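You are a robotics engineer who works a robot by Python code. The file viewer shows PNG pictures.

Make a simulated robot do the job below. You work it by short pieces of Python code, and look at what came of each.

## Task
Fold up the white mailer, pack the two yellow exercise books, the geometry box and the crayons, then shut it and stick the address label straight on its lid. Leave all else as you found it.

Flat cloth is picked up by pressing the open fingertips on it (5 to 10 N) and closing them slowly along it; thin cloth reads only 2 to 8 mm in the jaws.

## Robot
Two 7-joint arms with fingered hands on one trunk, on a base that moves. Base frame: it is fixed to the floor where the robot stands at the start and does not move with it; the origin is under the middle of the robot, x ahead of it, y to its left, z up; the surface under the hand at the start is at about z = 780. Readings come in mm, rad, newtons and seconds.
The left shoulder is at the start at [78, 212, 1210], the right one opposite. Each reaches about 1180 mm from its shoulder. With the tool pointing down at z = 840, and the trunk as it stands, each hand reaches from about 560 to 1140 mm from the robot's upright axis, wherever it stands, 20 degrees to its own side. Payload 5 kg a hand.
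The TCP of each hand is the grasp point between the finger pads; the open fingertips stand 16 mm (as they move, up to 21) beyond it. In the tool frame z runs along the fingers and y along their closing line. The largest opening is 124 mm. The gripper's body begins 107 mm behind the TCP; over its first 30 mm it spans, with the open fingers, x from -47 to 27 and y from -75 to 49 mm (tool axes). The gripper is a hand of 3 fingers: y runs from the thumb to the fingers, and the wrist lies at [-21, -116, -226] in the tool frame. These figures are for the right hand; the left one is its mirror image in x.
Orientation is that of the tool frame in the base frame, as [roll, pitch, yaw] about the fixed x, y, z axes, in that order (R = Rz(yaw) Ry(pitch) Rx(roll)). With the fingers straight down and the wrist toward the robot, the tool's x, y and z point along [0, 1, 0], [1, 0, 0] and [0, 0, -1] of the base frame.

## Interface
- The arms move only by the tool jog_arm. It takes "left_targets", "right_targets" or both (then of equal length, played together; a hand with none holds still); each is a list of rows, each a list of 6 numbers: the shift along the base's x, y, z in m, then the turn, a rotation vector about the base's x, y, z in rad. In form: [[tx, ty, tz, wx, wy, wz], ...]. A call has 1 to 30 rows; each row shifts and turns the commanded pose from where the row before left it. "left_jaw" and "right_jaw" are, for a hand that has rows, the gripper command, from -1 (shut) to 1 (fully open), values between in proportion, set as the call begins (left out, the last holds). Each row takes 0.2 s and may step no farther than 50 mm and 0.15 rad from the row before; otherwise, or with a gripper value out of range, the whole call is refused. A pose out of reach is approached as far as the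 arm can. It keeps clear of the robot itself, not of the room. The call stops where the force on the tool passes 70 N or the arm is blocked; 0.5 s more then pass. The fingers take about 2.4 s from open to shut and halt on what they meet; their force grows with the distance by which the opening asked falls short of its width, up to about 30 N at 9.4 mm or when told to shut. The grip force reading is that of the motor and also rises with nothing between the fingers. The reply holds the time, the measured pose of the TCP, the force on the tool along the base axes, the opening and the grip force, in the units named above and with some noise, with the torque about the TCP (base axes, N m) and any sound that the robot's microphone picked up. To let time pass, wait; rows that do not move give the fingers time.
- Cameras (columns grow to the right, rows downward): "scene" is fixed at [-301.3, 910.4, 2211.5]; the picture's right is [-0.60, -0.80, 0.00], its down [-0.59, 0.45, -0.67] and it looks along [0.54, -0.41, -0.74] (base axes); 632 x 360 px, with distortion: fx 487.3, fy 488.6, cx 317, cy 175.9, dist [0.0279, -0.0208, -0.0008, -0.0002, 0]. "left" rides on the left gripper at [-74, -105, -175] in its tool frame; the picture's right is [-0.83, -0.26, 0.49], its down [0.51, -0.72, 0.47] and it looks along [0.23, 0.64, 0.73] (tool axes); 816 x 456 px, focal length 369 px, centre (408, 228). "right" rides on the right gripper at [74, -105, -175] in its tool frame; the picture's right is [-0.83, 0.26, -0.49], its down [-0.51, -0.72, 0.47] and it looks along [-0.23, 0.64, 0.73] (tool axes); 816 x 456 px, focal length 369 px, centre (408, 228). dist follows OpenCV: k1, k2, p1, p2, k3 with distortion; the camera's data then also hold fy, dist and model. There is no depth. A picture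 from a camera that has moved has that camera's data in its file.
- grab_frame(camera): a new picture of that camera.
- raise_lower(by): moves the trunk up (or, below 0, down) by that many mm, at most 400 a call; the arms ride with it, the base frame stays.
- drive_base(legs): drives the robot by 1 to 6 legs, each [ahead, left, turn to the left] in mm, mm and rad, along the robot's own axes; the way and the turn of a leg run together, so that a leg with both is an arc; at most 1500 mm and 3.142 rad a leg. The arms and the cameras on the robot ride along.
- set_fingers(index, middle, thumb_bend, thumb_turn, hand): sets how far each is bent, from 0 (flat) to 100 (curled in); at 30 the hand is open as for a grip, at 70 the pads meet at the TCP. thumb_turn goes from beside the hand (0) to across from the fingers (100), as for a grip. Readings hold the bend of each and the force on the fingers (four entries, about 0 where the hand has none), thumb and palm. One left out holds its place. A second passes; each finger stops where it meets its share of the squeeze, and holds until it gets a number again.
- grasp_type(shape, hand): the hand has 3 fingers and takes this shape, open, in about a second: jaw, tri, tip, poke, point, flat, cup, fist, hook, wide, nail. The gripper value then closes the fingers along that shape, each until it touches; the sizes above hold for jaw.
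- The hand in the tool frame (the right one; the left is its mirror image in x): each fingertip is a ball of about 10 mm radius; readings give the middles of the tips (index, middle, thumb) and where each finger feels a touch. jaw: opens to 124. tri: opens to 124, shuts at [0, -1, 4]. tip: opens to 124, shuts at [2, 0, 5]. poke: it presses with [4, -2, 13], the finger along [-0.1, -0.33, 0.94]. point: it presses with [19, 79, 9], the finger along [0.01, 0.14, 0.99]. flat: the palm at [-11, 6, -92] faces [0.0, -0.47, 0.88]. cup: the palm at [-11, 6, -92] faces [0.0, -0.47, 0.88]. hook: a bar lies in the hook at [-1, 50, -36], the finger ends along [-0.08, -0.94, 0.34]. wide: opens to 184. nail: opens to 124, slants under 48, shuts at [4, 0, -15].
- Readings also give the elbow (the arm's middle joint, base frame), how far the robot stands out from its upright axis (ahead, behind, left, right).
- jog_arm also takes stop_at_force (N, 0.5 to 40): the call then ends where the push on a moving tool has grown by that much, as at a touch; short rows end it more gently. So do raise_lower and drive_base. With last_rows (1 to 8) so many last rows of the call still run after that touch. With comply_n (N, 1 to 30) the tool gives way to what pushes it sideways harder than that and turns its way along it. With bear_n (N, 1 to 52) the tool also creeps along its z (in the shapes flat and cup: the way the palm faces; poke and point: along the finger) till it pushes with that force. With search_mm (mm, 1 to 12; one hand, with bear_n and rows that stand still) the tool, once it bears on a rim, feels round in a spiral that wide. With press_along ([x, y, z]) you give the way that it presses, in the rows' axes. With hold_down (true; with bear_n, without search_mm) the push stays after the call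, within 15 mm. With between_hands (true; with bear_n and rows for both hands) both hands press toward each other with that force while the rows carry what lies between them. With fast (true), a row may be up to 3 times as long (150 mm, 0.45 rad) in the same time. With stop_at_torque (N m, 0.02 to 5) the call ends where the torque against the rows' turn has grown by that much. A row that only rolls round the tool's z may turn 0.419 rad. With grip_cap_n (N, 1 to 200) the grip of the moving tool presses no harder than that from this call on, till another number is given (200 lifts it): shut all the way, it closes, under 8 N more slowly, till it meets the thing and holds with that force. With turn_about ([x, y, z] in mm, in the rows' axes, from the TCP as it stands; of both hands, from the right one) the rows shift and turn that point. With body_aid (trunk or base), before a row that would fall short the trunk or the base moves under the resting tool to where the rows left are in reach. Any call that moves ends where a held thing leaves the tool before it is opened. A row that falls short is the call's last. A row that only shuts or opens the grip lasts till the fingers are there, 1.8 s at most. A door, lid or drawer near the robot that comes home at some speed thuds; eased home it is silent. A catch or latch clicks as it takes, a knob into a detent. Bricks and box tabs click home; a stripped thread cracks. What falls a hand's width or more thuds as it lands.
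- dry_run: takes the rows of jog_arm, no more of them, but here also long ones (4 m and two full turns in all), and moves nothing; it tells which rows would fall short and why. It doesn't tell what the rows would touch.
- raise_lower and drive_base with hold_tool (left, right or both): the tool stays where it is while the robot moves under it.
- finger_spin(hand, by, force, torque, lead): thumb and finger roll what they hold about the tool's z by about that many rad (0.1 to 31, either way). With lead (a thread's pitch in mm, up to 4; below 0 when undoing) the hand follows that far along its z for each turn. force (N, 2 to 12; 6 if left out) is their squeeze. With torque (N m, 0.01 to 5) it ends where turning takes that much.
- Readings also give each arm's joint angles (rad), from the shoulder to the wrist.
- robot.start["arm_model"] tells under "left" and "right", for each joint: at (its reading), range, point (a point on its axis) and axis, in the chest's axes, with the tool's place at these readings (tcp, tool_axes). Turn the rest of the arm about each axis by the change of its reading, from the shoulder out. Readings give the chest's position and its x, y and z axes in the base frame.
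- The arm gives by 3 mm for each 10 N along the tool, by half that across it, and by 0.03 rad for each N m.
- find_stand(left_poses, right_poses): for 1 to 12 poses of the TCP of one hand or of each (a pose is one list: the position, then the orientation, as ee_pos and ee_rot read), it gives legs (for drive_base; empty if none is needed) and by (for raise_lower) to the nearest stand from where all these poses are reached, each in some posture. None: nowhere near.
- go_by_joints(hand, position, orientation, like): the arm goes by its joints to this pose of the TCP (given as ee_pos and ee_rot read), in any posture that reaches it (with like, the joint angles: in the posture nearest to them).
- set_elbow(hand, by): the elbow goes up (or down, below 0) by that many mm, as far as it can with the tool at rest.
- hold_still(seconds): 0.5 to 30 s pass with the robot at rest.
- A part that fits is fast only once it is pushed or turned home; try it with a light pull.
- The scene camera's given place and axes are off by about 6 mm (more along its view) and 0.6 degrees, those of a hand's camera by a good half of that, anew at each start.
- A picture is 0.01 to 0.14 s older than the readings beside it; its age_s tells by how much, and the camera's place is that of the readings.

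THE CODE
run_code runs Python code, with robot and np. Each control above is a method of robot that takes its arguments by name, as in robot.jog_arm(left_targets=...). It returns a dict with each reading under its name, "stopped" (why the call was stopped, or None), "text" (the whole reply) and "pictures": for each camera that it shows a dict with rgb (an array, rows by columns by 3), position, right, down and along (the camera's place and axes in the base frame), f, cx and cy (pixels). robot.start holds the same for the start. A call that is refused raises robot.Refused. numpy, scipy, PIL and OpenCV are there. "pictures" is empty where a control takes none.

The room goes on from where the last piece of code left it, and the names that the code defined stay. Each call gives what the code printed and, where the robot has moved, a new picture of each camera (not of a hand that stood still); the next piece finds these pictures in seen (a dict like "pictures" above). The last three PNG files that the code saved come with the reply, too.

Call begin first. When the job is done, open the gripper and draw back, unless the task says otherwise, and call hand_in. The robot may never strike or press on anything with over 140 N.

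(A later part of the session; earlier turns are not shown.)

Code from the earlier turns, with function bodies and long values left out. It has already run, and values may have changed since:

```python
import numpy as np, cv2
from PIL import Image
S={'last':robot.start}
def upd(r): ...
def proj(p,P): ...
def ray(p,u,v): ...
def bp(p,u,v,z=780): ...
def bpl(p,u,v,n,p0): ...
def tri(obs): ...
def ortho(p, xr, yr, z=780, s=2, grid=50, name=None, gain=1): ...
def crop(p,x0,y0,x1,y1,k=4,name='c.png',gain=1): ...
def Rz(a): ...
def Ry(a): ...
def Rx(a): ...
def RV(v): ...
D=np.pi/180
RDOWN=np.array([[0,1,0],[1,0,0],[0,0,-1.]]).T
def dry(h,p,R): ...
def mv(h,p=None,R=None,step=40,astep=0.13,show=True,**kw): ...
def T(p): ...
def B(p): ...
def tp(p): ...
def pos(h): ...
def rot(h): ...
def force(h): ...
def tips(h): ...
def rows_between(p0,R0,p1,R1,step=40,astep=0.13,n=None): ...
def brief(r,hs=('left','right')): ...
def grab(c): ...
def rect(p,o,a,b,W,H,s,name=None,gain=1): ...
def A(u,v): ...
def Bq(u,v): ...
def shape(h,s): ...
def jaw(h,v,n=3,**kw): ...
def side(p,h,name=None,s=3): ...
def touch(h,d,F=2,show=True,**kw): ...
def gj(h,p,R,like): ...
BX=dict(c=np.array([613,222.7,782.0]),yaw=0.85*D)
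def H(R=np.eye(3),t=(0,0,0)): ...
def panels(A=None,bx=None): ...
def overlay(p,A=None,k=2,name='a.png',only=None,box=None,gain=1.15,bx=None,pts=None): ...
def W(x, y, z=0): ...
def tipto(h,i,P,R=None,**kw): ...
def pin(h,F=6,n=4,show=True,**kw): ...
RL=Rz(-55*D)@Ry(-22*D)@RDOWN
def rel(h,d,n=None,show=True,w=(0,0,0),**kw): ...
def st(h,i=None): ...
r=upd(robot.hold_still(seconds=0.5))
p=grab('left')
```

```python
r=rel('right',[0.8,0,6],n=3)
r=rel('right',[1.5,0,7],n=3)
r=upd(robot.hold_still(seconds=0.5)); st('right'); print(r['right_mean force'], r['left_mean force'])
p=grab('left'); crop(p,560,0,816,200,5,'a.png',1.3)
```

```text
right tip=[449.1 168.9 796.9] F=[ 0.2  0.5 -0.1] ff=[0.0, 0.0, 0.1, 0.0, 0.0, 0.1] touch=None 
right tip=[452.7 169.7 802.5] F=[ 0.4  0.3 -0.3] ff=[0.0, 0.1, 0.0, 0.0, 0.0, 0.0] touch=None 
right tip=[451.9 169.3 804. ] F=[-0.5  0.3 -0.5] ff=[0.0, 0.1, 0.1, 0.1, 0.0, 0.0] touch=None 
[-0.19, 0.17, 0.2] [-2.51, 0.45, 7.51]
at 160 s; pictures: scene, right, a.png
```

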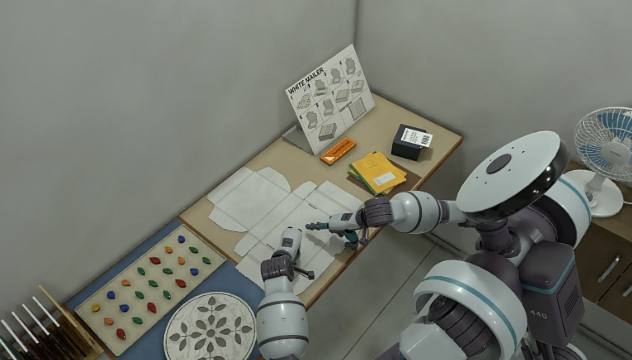

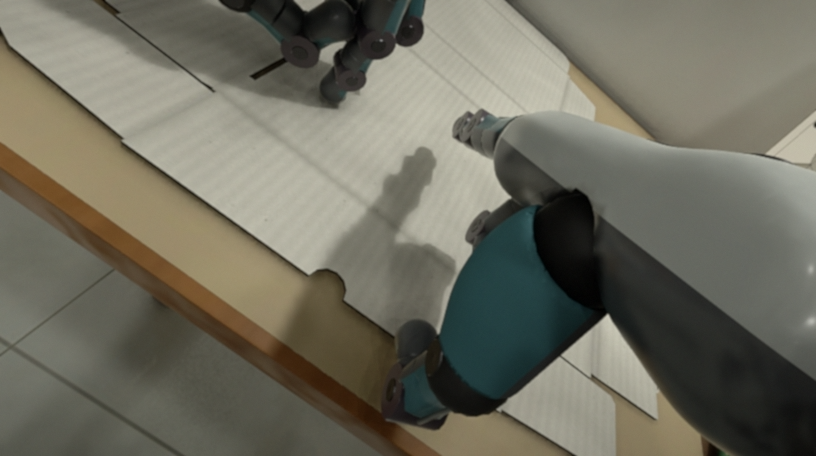

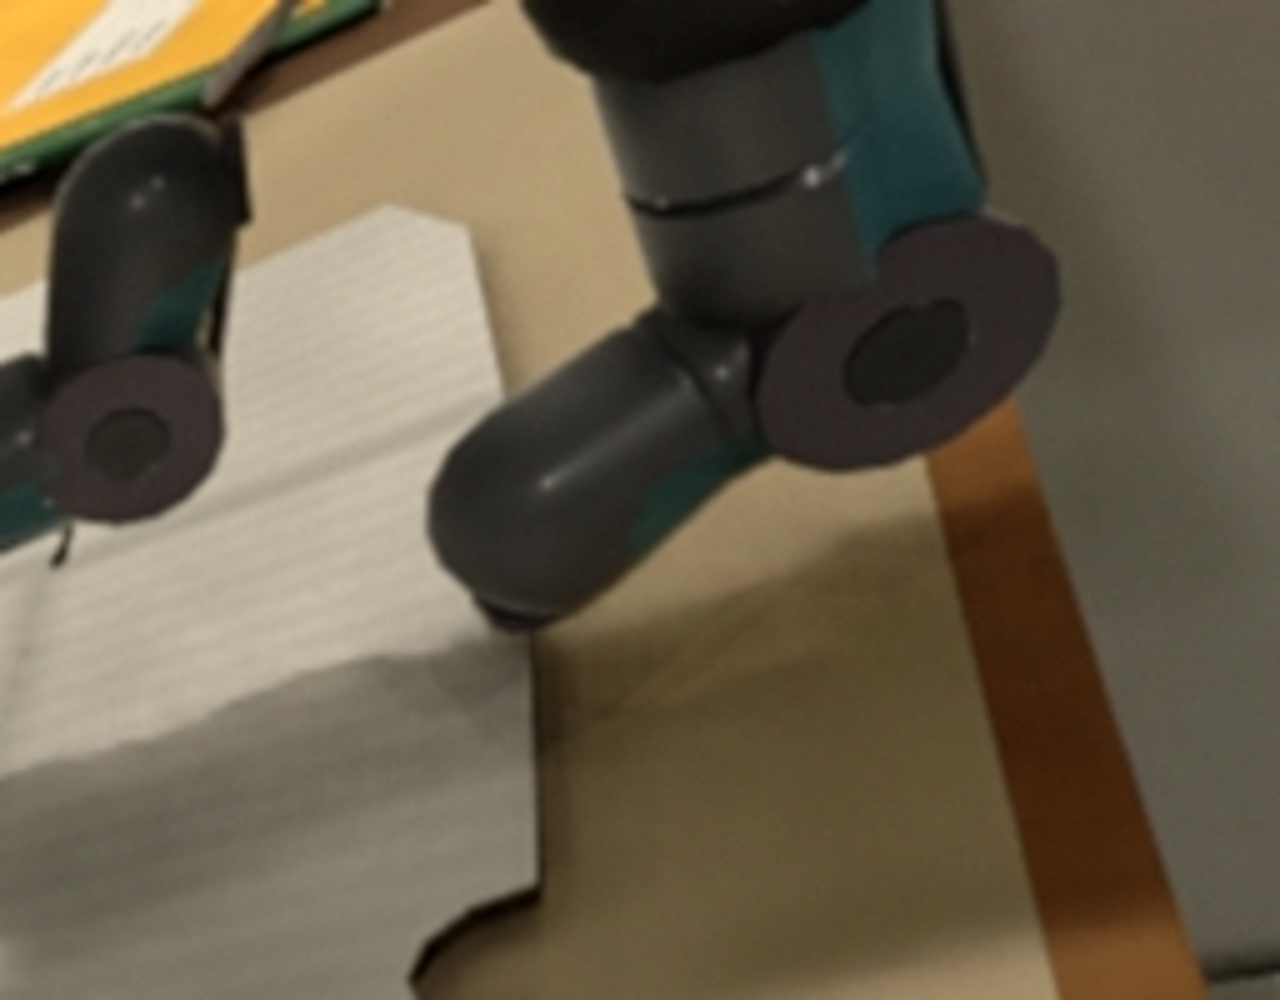

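```python
r=mv('right',[520,60,900],Rz(20*D)@RDOWN,step=25)
r=mv('left',pos('left')+[0,30,90],Rz(-55*D)@RDOWN,step=25)
shape('left','jaw')
r=upd(robot.drive_base(legs=[[-90,50,0]])); brief(r); print(T(r['robot x, y, heading'][:2]+[0]),r['robot x, y, heading'])
Vr=grab('right');Vl=grab('left')
ortho(Vr,(400,800),(-60,460),z=783.5,s=2.4,grid=20,name='a.png',gain=1.2)
ortho(Vl,(400,800),(-60,460),z=783.5,s=2.4,grid=20,name='b.png',gain=1.2)
```

```text
t=162.2 stopped=None
 right: p=[520.3  59.6 898.7] rv=[-0.1  0.1 19.8] F=[ 0.8  0.2 -0.3] w=136.8 gf=0.0 ff=[0.1, 0.1, 0.0, 0.1, 0.1, 0.1] elb=[ 208. -312.  896.]
  ! left_touch: [[-9.8, -6.8, 11.0], -, -]
t=163.6 stopped=None
 left: p=[584.4 325.8 883.2] rv=[  0.5  -0.1 -54.8] F=[-0.9  0.6  0.2] w=0.2 gf=0.0 ff=[0.0, 0.0, 0.0, 0.0, 0.0, 0.0] elb=[237. 734. 979.]
jaw [[-9.3, 69.9, 4.2], [16.3, 71.9, 3.9], [-1.4, -72.2, 2.1]] [31.0, 30.0, 34.0, 98.0] 116.3
t=167.4 stopped=None
 left: p=[493.1 373.8 882.8] rv=[  0.5  -0.1 -54.8] F=[ 0.3  0.1 -0.7] w=117.2 gf=0.1 ff=[0.0, 0.0, 0.0, 0.0, 0.0, 0.0] elb=[144. 783. 979.]
 right: p=[429.4 109.2 898.3] rv=[-0.1  0.3 19.7] F=[ 0.4  0.2 -0.4] w=136.9 gf=0.1 ff=[0.0, 0.0, 0.1, 0.0, 0.0, 0.0] elb=[ 119. -265.  896.]
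[-186.837781    229.57204445    0.        ] [-232.8, 182.8, 0.222]
at 169 s; pictures: scene, right, left, a.png, b.png
```

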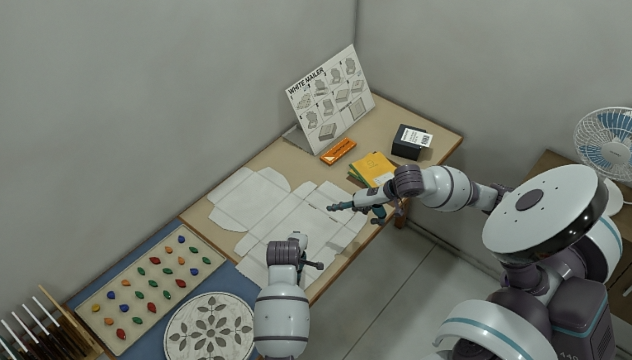

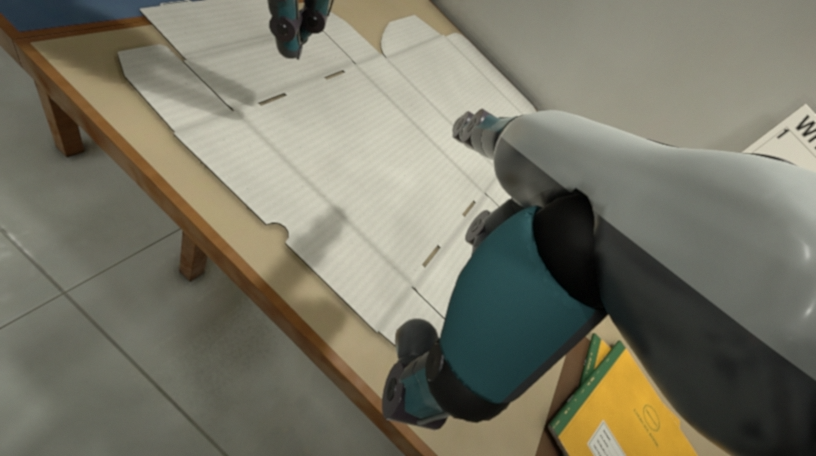

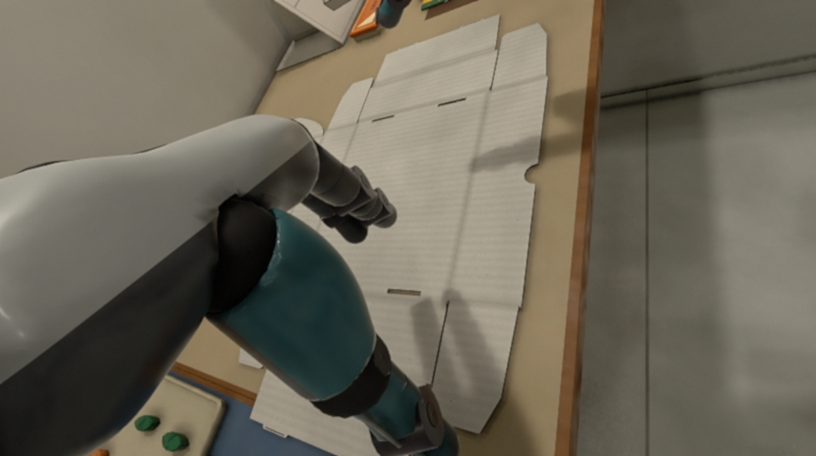

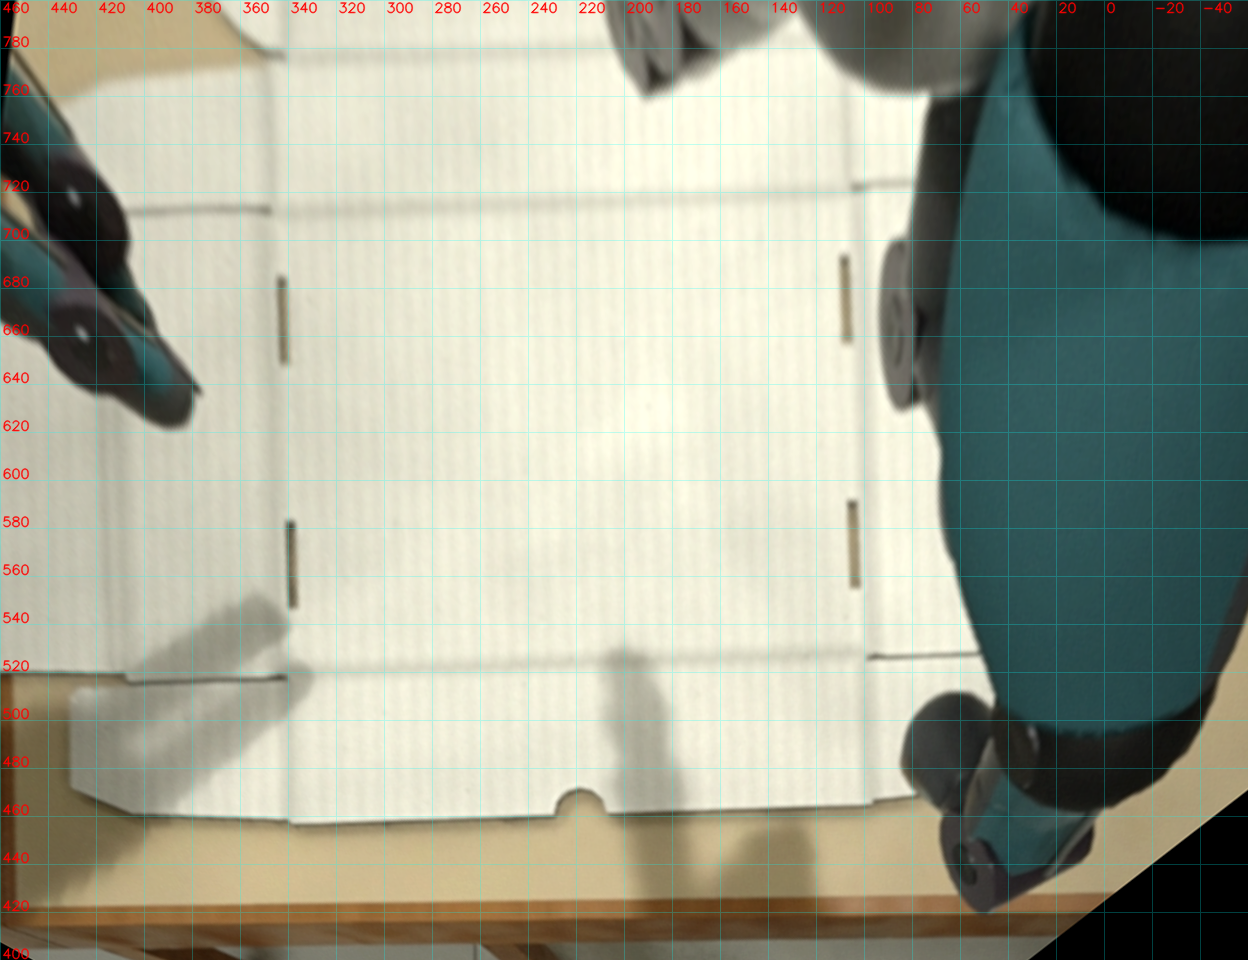

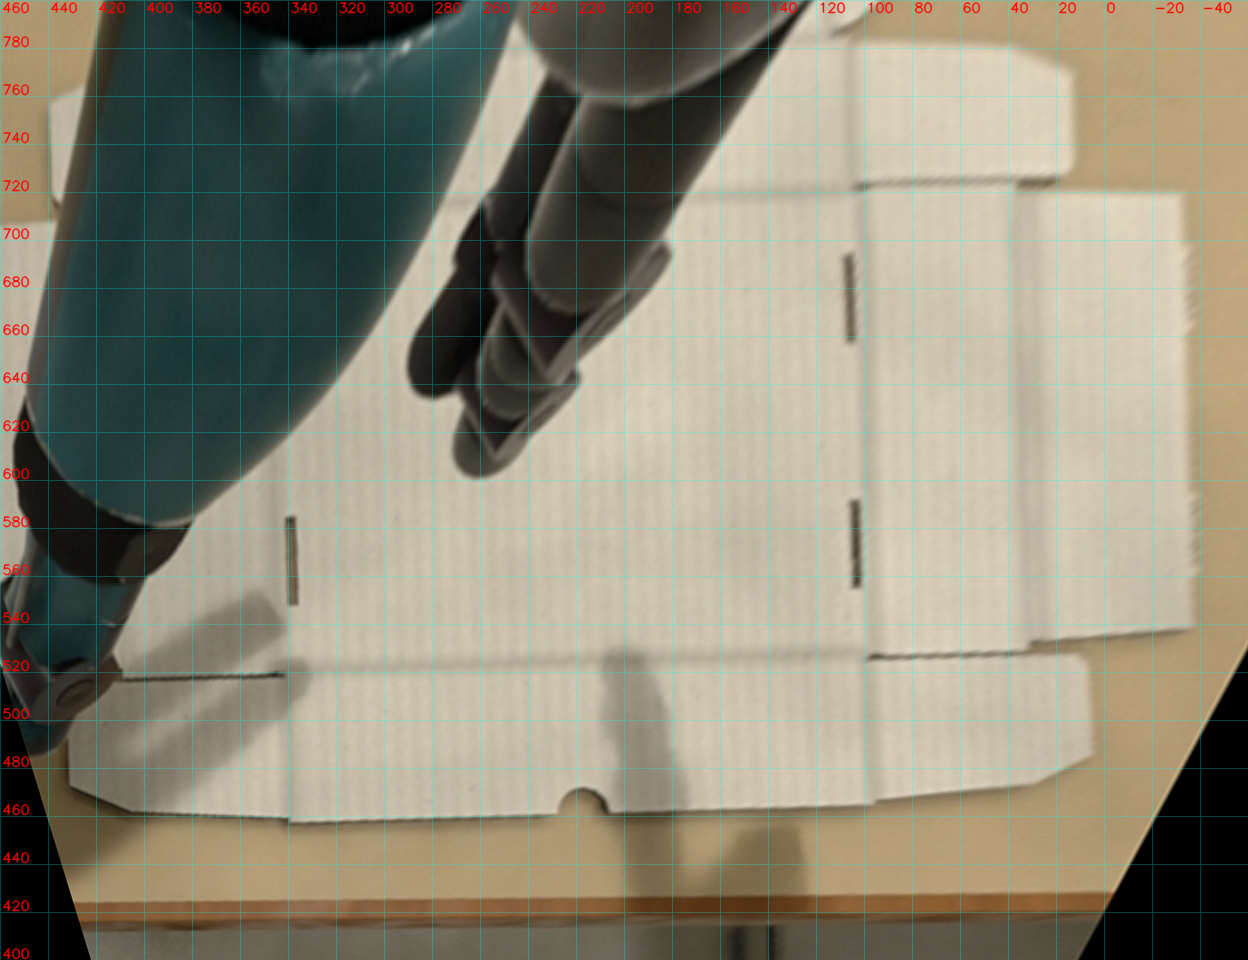

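```python
BX['c']=np.array([620.3,223,782.]);BX['yaw']=2.0*D
r=upd(robot.set_fingers(index=93,hand='right'))
r=mv('right',[440,20,900],Rz(25*D)@RDOWN,step=25); print(r['right_fingertips'])
RL=Rz(-65*D)@Ry(-1*D)@RDOWN
r=mv('left',W(35,45,60),RL,step=25)
r=mv('left',W(35,45,20),RL,step=20)
r=upd(robot.jog_arm(left_targets=[[0]*6]*4,bear_n=12,press_along=[0,0,-1])); brief(r,('left',))
r=rel('left',[-40,0,0],n=6,w=(0,0,-1.4*D),bear_n=12,press_along=[0,0,-1]); brief(r,('left',))
Vr=grab('right'); ortho(Vr,(350,800),(-60,460),z=783.5,s=2.2,grid=20,name='a.png',gain=1.1);
```

```text
t=174.5 stopped=None
 right: p=[439.   21.5 900.6] rv=[-0.1 -0.2 24.9] F=[-0.4  0.8 -0.7] w=15.7 gf=0.0 ff=[0.0, 0.0, 0.0, 0.1, 0.0, 0.1] elb=[  63. -333.  933.]
  ! the right forearm leant on something, up to 39 N
[[8.9, -3.1, -1.3], [-12.3, -3.5, -57.2], [3.1, -29.7, -15.7]]
t=177.5 stopped=None
 left: p=[652.7 266.7 842.2] rv=[ -0.2  -1.  -64.8] F=[-0.1  0.4  0. ] w=117.2 gf=0.0 ff=[0.0, 0.0, 0.0, 0.0, 0.0, 0.0] elb=[265. 628. 970.]
  ! the right forearm leant on something, up to 17 N
t=179.0 stopped=None
 left: p=[653.4 268.2 801.8] rv=[ -0.6  -0.8 -65. ] F=[ 0.9 -0.6  1. ] w=117.2 gf=0.1 ff=[0.0, 0.0, 0.0, 0.0, 0.1, 0.0] elb=[260. 625. 960.]
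  ! the right forearm leant on something, up to 15 N
t=180.6 stopped=None
 left: p=[656.6 267.1 796.4] rv=[ -0.8  -1.5 -65.1] F=[-2.7  1.6 12.4] w=117.2 gf=0.2 ff=[0.0, 7.9, 0.0, 0.0, 4.5, 0.0] elb=[255. 623. 955.]
  ! left_touch: [-, [12.5, 74.6, 15.5], [-1.0, -72.4, 10.7]]
  ! the right forearm leant on something, up to 14 N
left tip=[635.2 199.3 794.6] F=[ 3.9 -0.3 12. ] ff=[0.0, 7.4, 0.0, 0.0, 5.0, 0.1] touch=[None, [12.7, 75.1, 15.6], [-5.7, -73.1, 11.9]]  the right forearm leant on something, up to 17 N
t=182.7 stopped=None
 left: p=[615.8 267.2 797.1] rv=[ -0.7  -1.3 -66.5] F=[ 3.9 -0.3 12. ] w=114.6 gf=0.1 ff=[0.0, 7.4, 0.0, 0.0, 5.0, 0.1] elb=[234. 647. 944.]
  ! left_touch: [-, [12.7, 75.1, 15.6], [-5.7, -73.1, 11.9]]
  ! the right forearm leant on something, up to 17 N
at 184 s; pictures: scene, right, left, a.png
```

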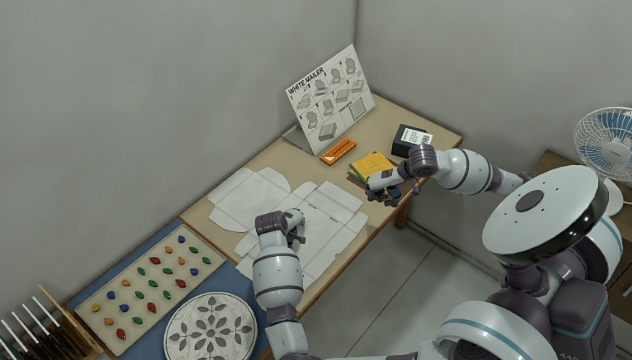

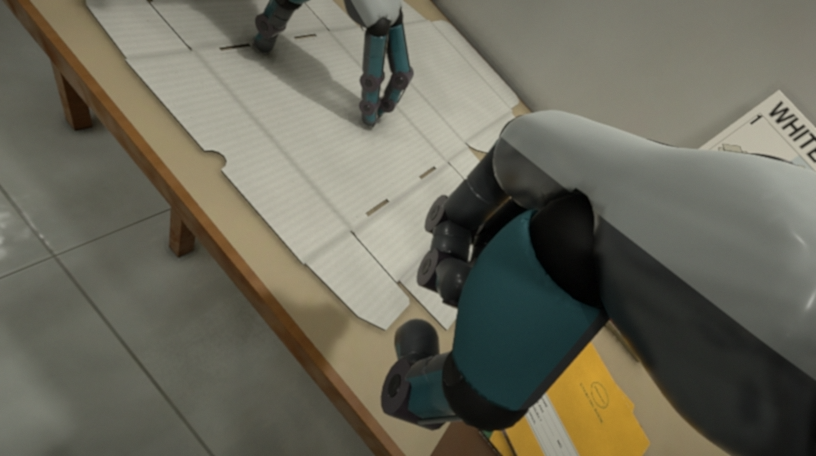

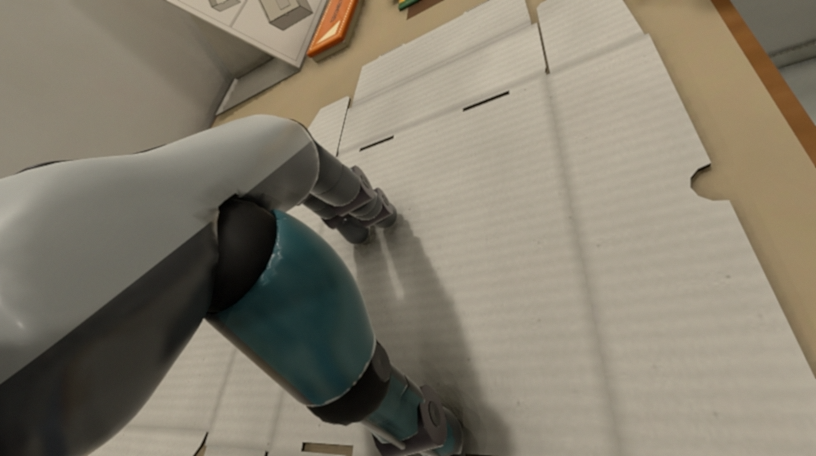

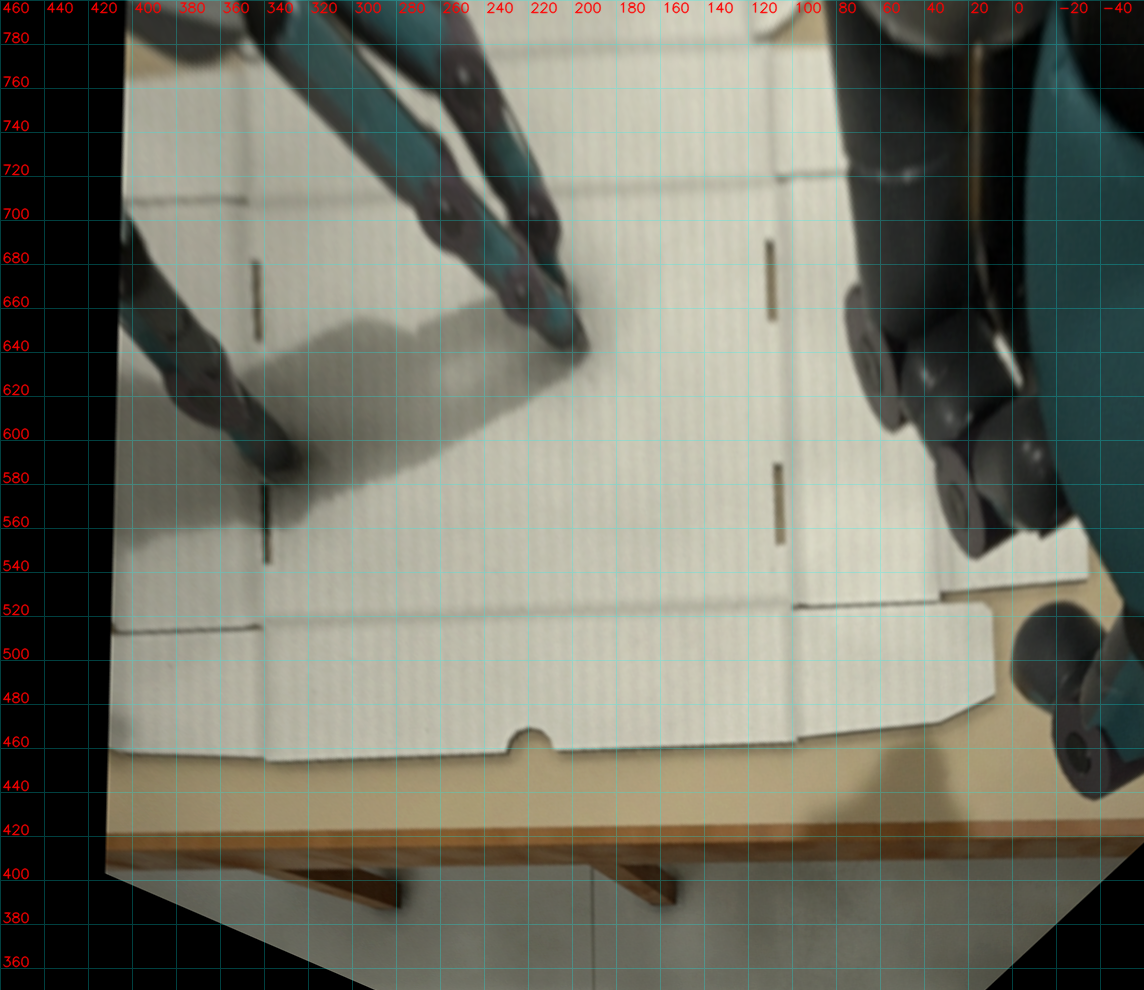

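```python
r=mv('right',[520,60,930],Rz(15*D)@RDOWN,step=20)
r=mv('left',pos('left')+[-20,40,80],None,step=25)
r=upd(robot.hold_still(seconds=0.5)); brief(r); print(r['stands out'])
r=mv('left',[380,420,1000],Rz(-105*D)@Ry(-30*D)@RDOWN,step=25)
f1=grab('left')
Image.fromarray(f1['rgb']).resize((1632,912),Image.BICUBIC).save('a.png')
```

```text
t=187.6 stopped=None
 right: p=[522.   57.8 928.9] rv=[ 0.1  0.  15.4] F=[-0.6  0.8  0.5] w=26.0 gf=0.0 ff=[0.1, 0.0, 0.0, 0.0, 0.0, 0.0] elb=[ 151. -267.  926.]
  ! left_touch: [-, [11.6, 74.2, 15.9], [-4.2, -76.8, 11.7]]
  ! the right forearm leant on something, up to 15 N
t=189.9 stopped=None
 left: p=[595.5 309.6 867.3] rv=[ -0.8  -0.8 -66.5] F=[-0.3 -0.3  0.3] w=117.6 gf=0.1 ff=[0.0, 0.0, 0.0, 0.0, 0.0, 0.1] elb=[229. 687. 970.]
t=190.8 stopped=None
 left: p=[595.4 309.5 867.3] rv=[ -0.8  -0.8 -66.5] F=[0.1 0.4 0. ] w=117.6 gf=0.1 ff=[0.1, 0.1, 0.0, 0.1, 0.0, 0.1] elb=[229. 687. 970.]
 right: p=[521.3  58.8 926.8] rv=[ 0.   0.1 15.4] F=[ 0.5 -0.4  0.2] w=26.0 gf=0.1 ff=[0.1, 0.0, 0.1, 0.0, 0.0, 0.0] elb=[ 151. -267.  926.]
[844.0, 270.0, 552.0, 592.0]
t=194.1 stopped=None
 left: p=[ 379.   419.7 1001.7] rv=[ -27.2  -21.2 -102.1] F=[ 0.5  0.3 -0.6] w=117.6 gf=0.2 ff=[0.0, 0.0, 0.0, 0.0, 0.0, 0.0] elb=[ 93. 807. 968.]
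at 195 s; pictures: scene, right, left, a.png
```

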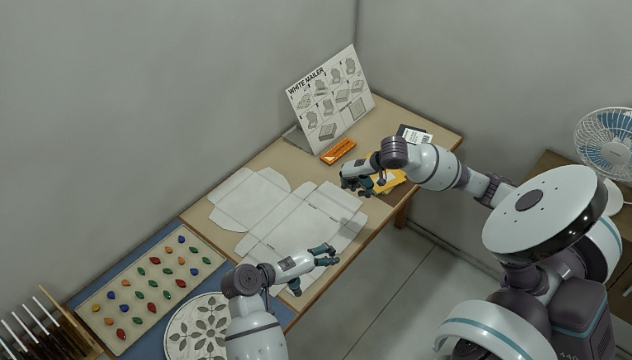

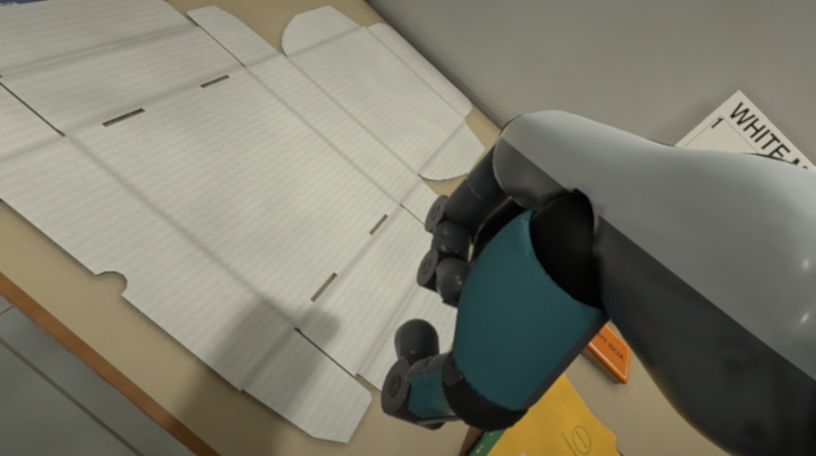

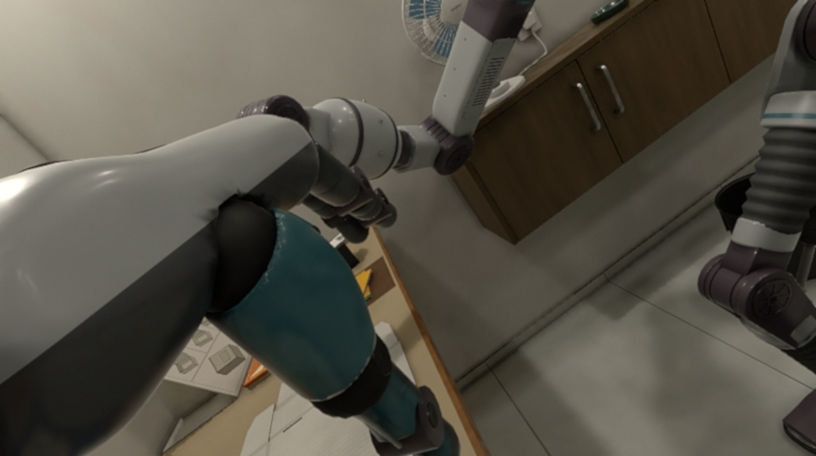

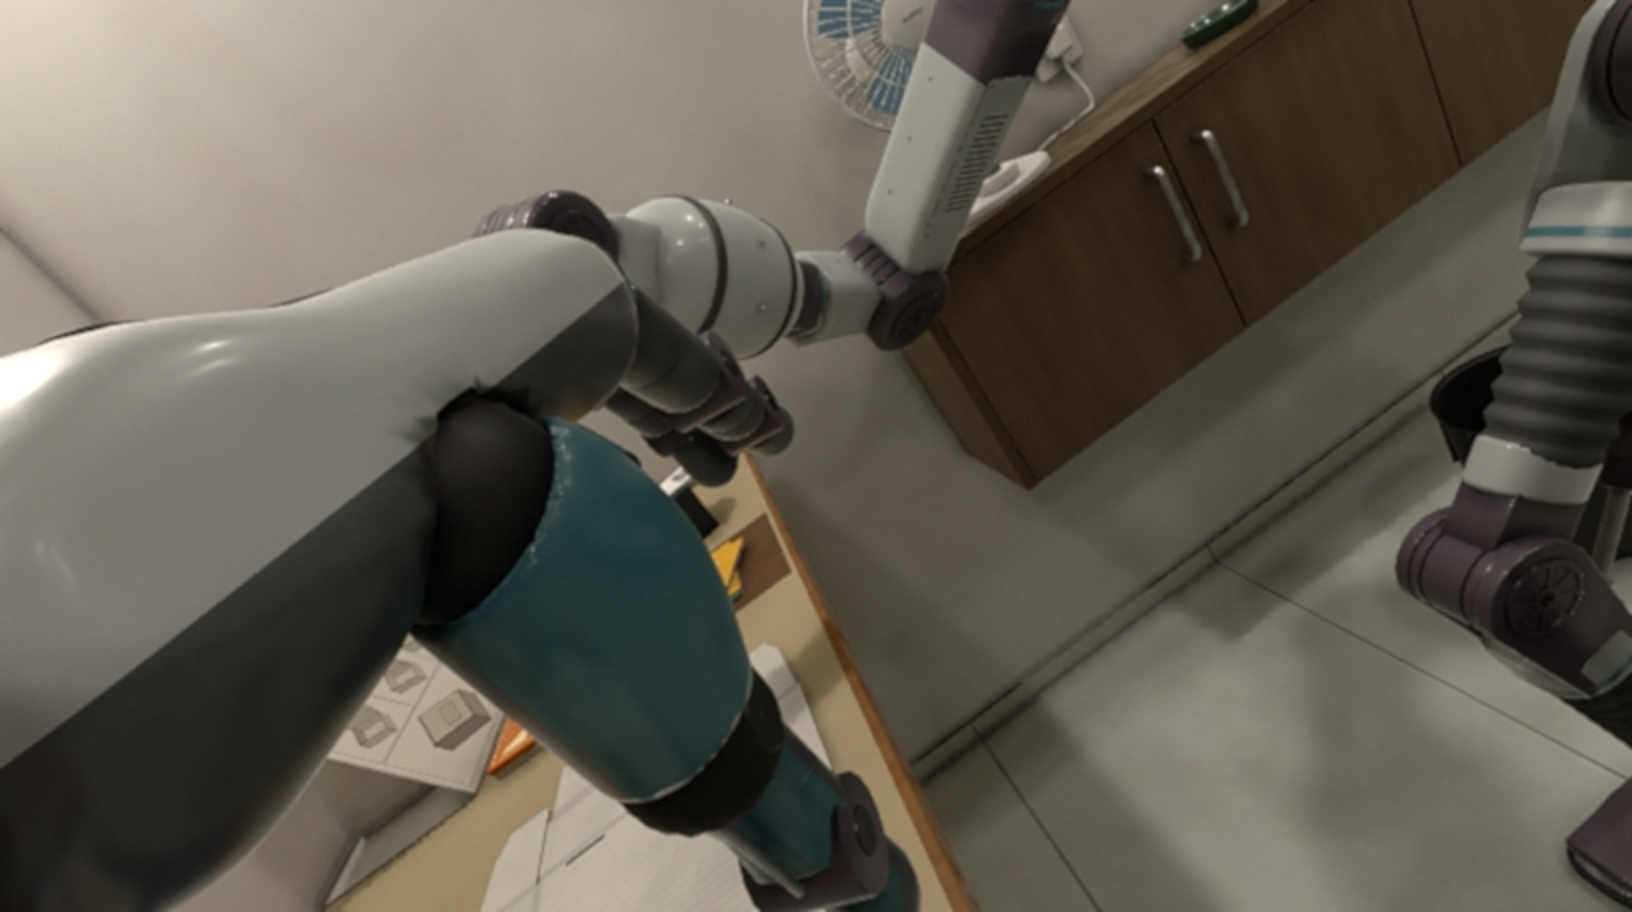

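```python
sc=grab('scene')
crop(sc,500,100,632,330,5,'a.png',1.5)
def q(u,v): return (f1,u/2-.25,v/2-.25)
for Y in (-380,-400,-420,-450): print(Y,'bottom corner',bpl(*q(1030,488),[0,1,0],[0,Y,0]).round(),'top edge',bpl(*q(965,240),[0,1,0],[0,Y,0]).round())
print('at wall',bpl(*q(965,452),[0,1,0],[0,-600,0]).round())
print('fan hub',tri([q(905,20),(sc,613,152)]))
for z in (850,880,900): print(z,bp(sc,545,149,z).round())
```

```text
-380 bottom corner [ 108. -380.  526.] top edge [   5. -380.  895.]
-400 bottom corner [ 103. -400.  515.] top edge [  -2. -400.  891.]
-420 bottom corner [  98. -420.  503.] top edge [  -9. -420.  887.]
-450 bottom corner [  91. -450.  486.] top edge [ -20. -450.  880.]
at wall [ 119. -600.  537.]
fan hub (array([ -93.6621091 , -428.50301258, 1166.22763594]), [array([ 2. , -0.3]), array([-1. , -1.5])])
850 [ 110. -687.  850.]
880 [ 106. -650.  880.]
900 [ 103. -626.  900.]
at 197 s; pictures: a.png
```

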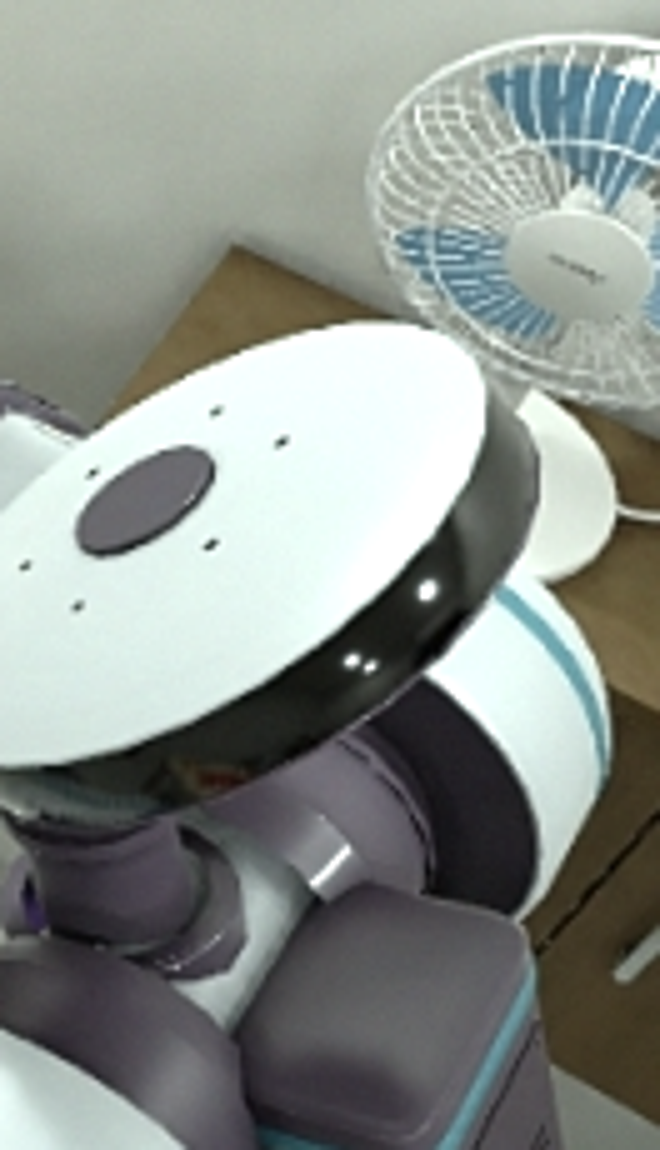

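```python
OBS={'cabinet':([-2000,-700,480],[120,-360,905]),'fan':([-260,-600,900],[72,-415,1335]),'wallR':([-3000,-2000,0],[3000,-600,3000]),'wallB':([1028,-3000,0],[3000,3000,3000]),'table':([414,-600,0],[1030,3000,781]),'disp':([480,-520,780],[670,-300,870]),'rack':([740,920,780],[1030,1200,1010])}
def bd(P,b):
    return np.linalg.norm(np.maximum(np.maximum(np.array(b[0])-P,P-np.array(b[1])),0),axis=-1)
def armpts(h):
    r=S['last']; s=1 if h=='left' else -1
    ax=np.array(r['chest axes']); sh=T(np.array(r['chest position'])+20*ax[0]+s*212*ax[1])
    el=T(r[h+'_elbow']); wr=pos(h)+rot(h)@np.array([21*s,-116,-226])
    return sh,el,wr
def margin(h):
    sh,el,wr=armpts(h)
    P=np.array([sh+(el-sh)*t for t in (.3,.6,.8,1)]+[el+(wr-el)*t for t in (.25,.5,.7,1)]); rad=np.array([60,60,60,70,55,78,80,55])
    m={k:(bd(P,b)-rad).min() for k,b in OBS.items()}; k=min(m,key=m.get); return m[k],k
class Guard(Exception): pass
def chk(r):
    if 'leant' in r['text']: raise Guard([l for l in r['text'].split('\n') if 'leant' in l])
def mv(h,p=None,R=None,step=30,astep=0.11,show=True,lim=18,**kw):
    p=pos(h) if p is None else np.array(p,float); R=rot(h) if R is None else R
    rows=rows_between(pos(h),rot(h),p,R,step,astep); i=0
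    per=max(np.linalg.norm(rows[0][:3])*1000+np.linalg.norm(rows[0][3:])*230,1)
    while i<len(rows):
        m0,k=margin(h); n=int(np.clip((m0-5)/per,1,30))
        r=upd(robot.jog_arm(**{h+'_targets':rows[i:i+n]},**kw)); i+=n
        m1,k=margin(h)
        if r['stopped']: break
        if 'leant' in r['text'] or (m1<lim and m1<m0-1 and i<len(rows)):
            brief(r,(h,)); raise Guard(f'{h} arm margin {m1:.0f} to {k}')
    if show: brief(r,(h,)); print('   margin',round(m1),k)
    return r
print(margin('right'),margin('left'))
r=mv('left',[520,380,950],Rz(-65*D)@RDOWN)
r=upd(robot.drive_base(legs=[[20,90,0]])); brief(r); print(T(r['robot x, y, heading'][:2]+[0]))
r=mv('right',[480,40,930],Rz(25*D)@RDOWN)
shape('left','wide')
```

```text
(np.float64(32.906079367704976), 'cabinet') (np.float64(229.14312540790695), 'table')
t=201.8 stopped=None
 left: p=[519.9 378.3 951.2] rv=[ -0.2   0.4 -65.2] F=[-0.1 -0.1  0.1] w=117.6 gf=0.0 ff=[0.1, 0.0, 0.0, 0.1, 0.0, 0.0] elb=[ 186.  765. 1013.]
   margin 245 table
t=203.7 stopped=None
 left: p=[538.4 464.6 951.7] rv=[  0.    0.2 -65.3] F=[-0.5 -0.1 -0.8] w=117.6 gf=0.0 ff=[0.0, 0.0, 0.0, 0.0, 0.1, 0.0] elb=[ 206.  856. 1008.]
 right: p=[541.4 145.9 926.2] rv=[ 0.2  0.1 15.4] F=[0.5 1.  0.2] w=26.0 gf=0.1 ff=[0.0, 0.0, 0.0, 0.0, 0.1, 0.1] elb=[ 172. -179.  924.]
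[-167.04070009  321.36581105    0.        ]
t=208.0 stopped=None
 right: p=[478.   40.1 930.9] rv=[-0.  -0.1 25.1] F=[-0.7 -0.1  0.9] w=26.1 gf=0.2 ff=[0.1, 0.0, 0.0, 0.0, 0.0, 0.0] elb=[  67. -275.  968.]
   margin 36 cabinet
wide [[-10.0, 101.2, -18.7], [15.9, 102.5, -18.7], [-0.2, -103.6, -20.1]] [14.0, 16.0, 0.0, 100.0] 183.5
at 210 s; pictures: scene, right, left
```

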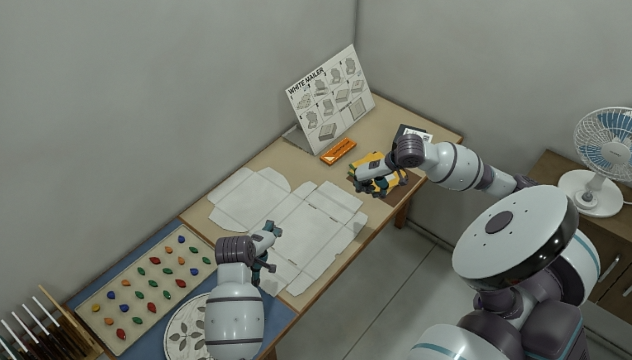

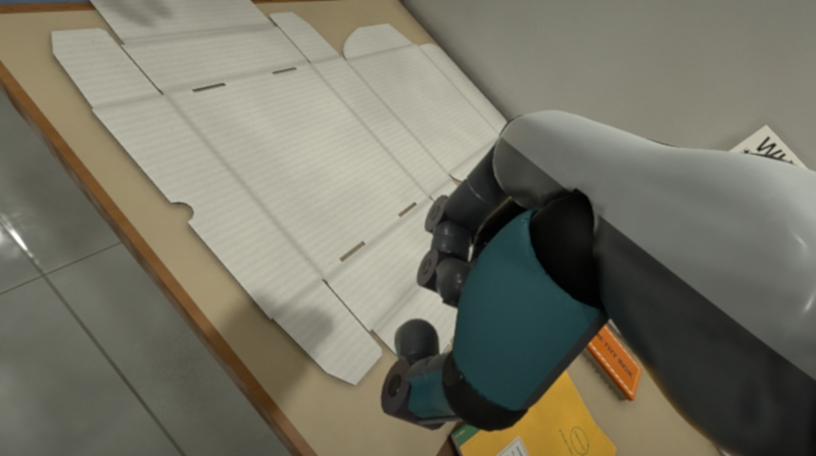

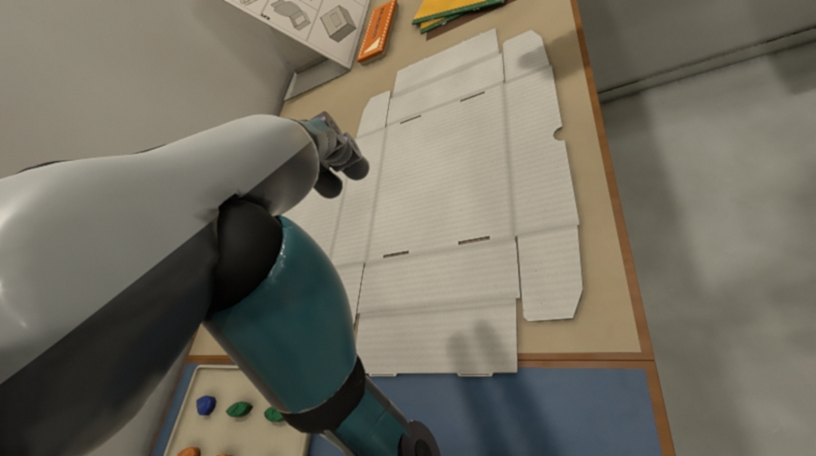

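```python
BX['c']=np.array([618.5,223.3,782.])
RL=Rz(-70*D)@Ry(0.3*D)@RDOWN
r=mv('left',W(30,20,40),RL)
r=mv('left',W(30,20,-3),RL,step=15)
r=upd(robot.jog_arm(left_targets=[[0]*6]*4,bear_n=9,press_along=[0,0,-1])); brief(r,('left',)); print(r['left_fingertips'])
r=rel('left',[-35,0,0],n=6,w=(0,0,-1.4*D),bear_n=9,press_along=[0,0,-1]); brief(r,('left',)); print(r['left_fingertips'])
Vr=grab('right'); ortho(Vr,(350,800),(-60,460),z=783.5,s=2.2,grid=20,name='a.png',gain=1.1);
```

```text
t=212.7 stopped=None
 left: p=[648.4 245.1 824.9] rv=[  0.3   0.1 -69.8] F=[-0.1 -0.2 -0.3] w=183.5 gf=0.0 ff=[0.0, 0.0, 0.0, 0.0, 0.0, 0.0] elb=[309. 655. 964.]
   margin 141 table
t=214.3 stopped=None
 left: p=[647.8 244.  777.5] rv=[  0.4   0.2 -70.3] F=[0.3 0.2 0.3] w=183.5 gf=0.1 ff=[0.1, 0.0, 0.1, 0.0, 0.0, 0.0] elb=[299. 644. 946.]
   margin 116 table
t=215.6 stopped=None
 left: p=[648.4 242.1 772. ] rv=[ -0.2  -0.7 -70.2] F=[-0.4  2.7  8.2] w=183.5 gf=0.1 ff=[0.0, 5.9, 0.0, 0.1, 2.3, 0.0] elb=[297. 645. 944.]
  ! left_touch: [-, [12.1, 107.3, -9.3], [0.1, -104.5, -11.1]]
[[-10.0, 101.2, -18.7], [15.9, 102.5, -18.7], [0.3, -104.5, -20.2]]
left tip=[637.2 144.4 793. ] F=[ 4.   0.  10.2] ff=[0.0, 6.6, 0.1, 0.0, 3.1, 0.0] touch=[None, [12.2, 107.3, -9.0], [0.4, -102.1, -10.3]] 
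t=217.3 stopped=None
 left: p=[614.4 243.4 773.7] rv=[ -0.1  -0.4 -71.3] F=[ 4.   0.  10.2] w=182.8 gf=0.0 ff=[0.0, 6.6, 0.1, 0.0, 3.1, 0.0] elb=[282. 666. 932.]
  ! left_touch: [-, [12.2, 107.3, -9.0], [0.4, -102.1, -10.3]]
[[-10.0, 101.2, -18.7], [15.6, 101.5, -18.6], [-0.2, -101.9, -18.4]]
at 217 s; pictures: scene, left, a.png
```

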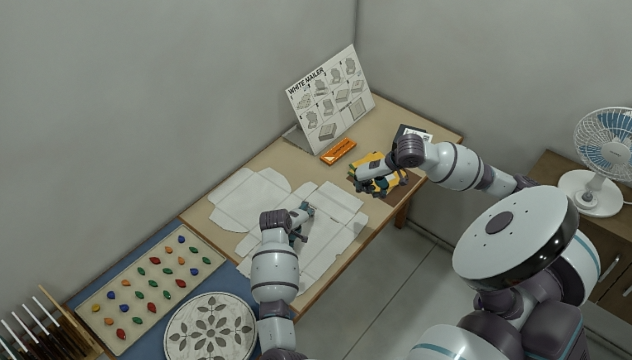

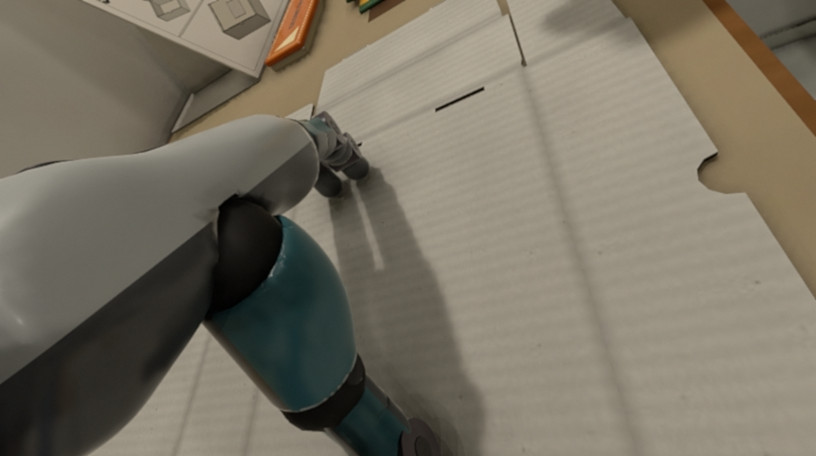

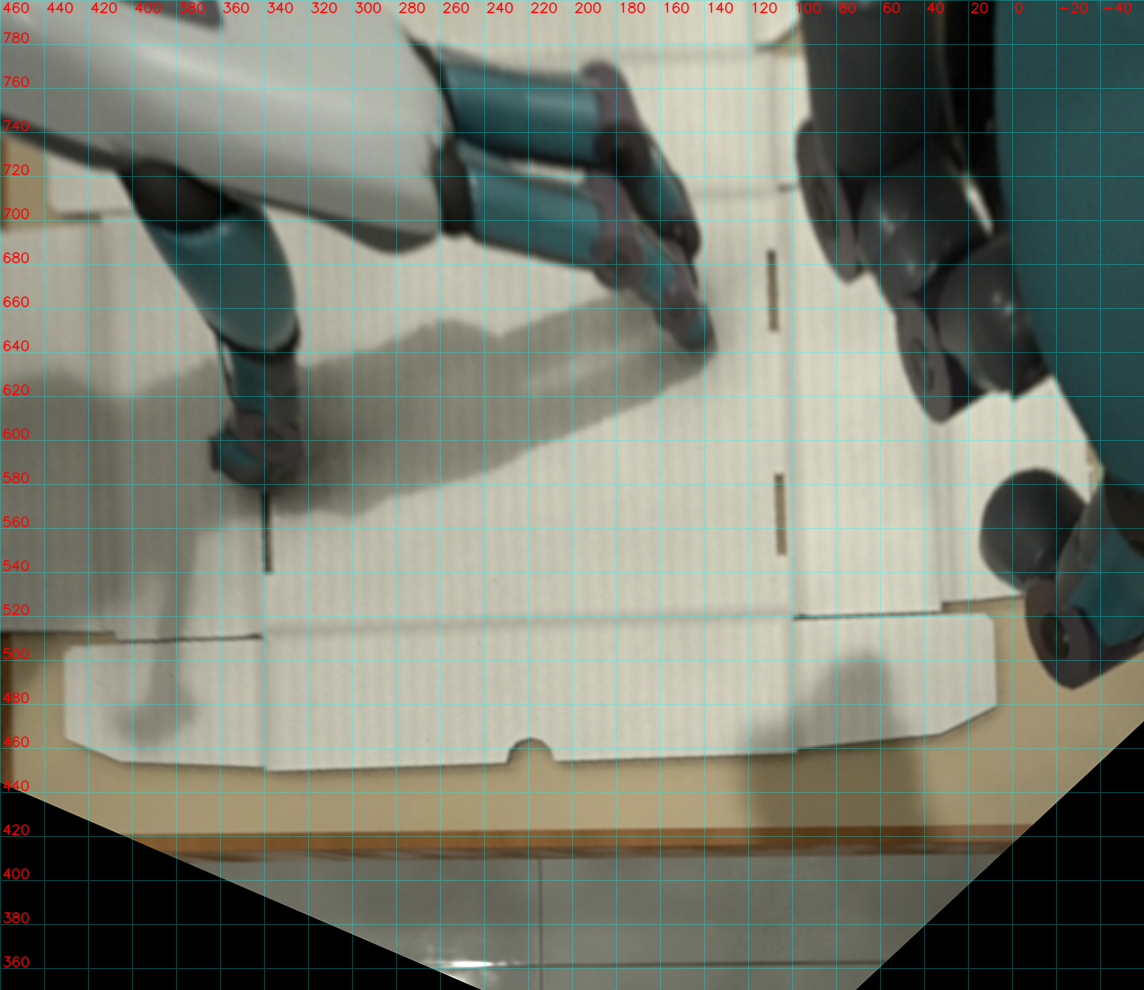

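```python
r=rel('left',[0,0,25],show=False)
r=upd(robot.set_fingers(index=0,middle=0,hand='left')); r=upd(robot.hold_still(seconds=1)); print(r['left_fingertips'])
ft=np.array(r['left_fingertips']); pit=np.arctan2(ft[2,2]-ft[:2,2].mean(),ft[:2,1].mean()-ft[2,1]); print(pit/D)
BX['c']=np.array([613.5,223,782.])
RL=Rz(-75*D)@Ry(pit)@RDOWN
ctr=(ft[2]+ft[:2].mean(0))/2
r=mv('left',W(30,10,22)-RL@ctr,RL,step=15)
r=mv('left',W(30,10,14)-RL@ctr,RL,step=15); print(tips('left'))
r=upd(robot.jog_arm(left_targets=[[0]*6]*4,bear_n=8,press_along=[0,0,-1])); brief(r,('left',)); print(r['left_fingertips'])
r=rel('left',[-35,0,0],n=6,w=(0,0,-1.4*D),bear_n=8,press_along=[0,0,-1]); brief(r,('left',)); print(r['left_fingertips'])
Vr=grab('right'); ortho(Vr,(350,800),(-60,460),z=783.5,s=2.2,grid=20,name='a.png',gain=1.1);
```

```text
[[-15.6, 118.5, -31.2], [15.8, 123.4, -18.8], [-0.1, -102.6, -19.8]]
1.3325177155513686
t=222.6 stopped=None
 left: p=[641.4 243.6 782.1] rv=[  0.9   1.2 -75.2] F=[-0.9  0.2 -0.7] w=208.0 gf=0.1 ff=[0.1, 0.1, 0.1, 0.0, 0.0, 0.0] elb=[300. 643. 952.]
   margin 122 table
t=223.3 stopped=None
 left: p=[640.6 242.6 774.3] rv=[  0.7   1.3 -75.2] F=[-0.3  0.4  0.7] w=208.0 gf=0.1 ff=[0.0, 0.0, 0.0, 0.0, 0.0, 0.1] elb=[299. 641. 948.]
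   margin 117 table
[[656.19699813 123.403977   802.7580198 ]
 [688.80479968 119.69782115 795.4521532 ]
 [614.47606996 341.2934215  796.51509377]]
t=224.5 stopped=None
 left: p=[641.1 242.2 769. ] rv=[  0.8   1.1 -74.9] F=[0.9 0.3 7.5] w=208.7 gf=3.4 ff=[0.0, 3.1, 0.1, 0.0, 4.4, 0.0] elb=[299. 643. 944.]
  ! left_touch: [-, [15.0, 130.8, -16.9], [0.5, -103.9, -11.7]]
[[-15.6, 118.5, -31.2], [15.0, 130.6, -24.3], [0.2, -104.7, -20.1]]
left tip=[619.4 123.5 799.5] F=[3.5 0.5 8.9] ff=[0.0, 5.3, 0.0, 0.0, 4.0, 0.1] touch=[None, [12.8, 129.9, -14.7], [1.0, -104.0, -11.4]] 
t=226.2 stopped=None
 left: p=[605.4 242.7 770.1] rv=[  0.5   0.8 -75.8] F=[3.5 0.5 8.9] w=208.6 gf=4.4 ff=[0.0, 5.3, 0.0, 0.0, 4.0, 0.1] elb=[284. 656. 935.]
  ! left_touch: [-, [12.8, 129.9, -14.7], [1.0, -104.0, -11.4]]
[[-15.6, 118.5, -31.2], [12.7, 129.3, -22.5], [0.2, -104.5, -19.7]]
at 226 s; pictures: scene, left, a.png
```

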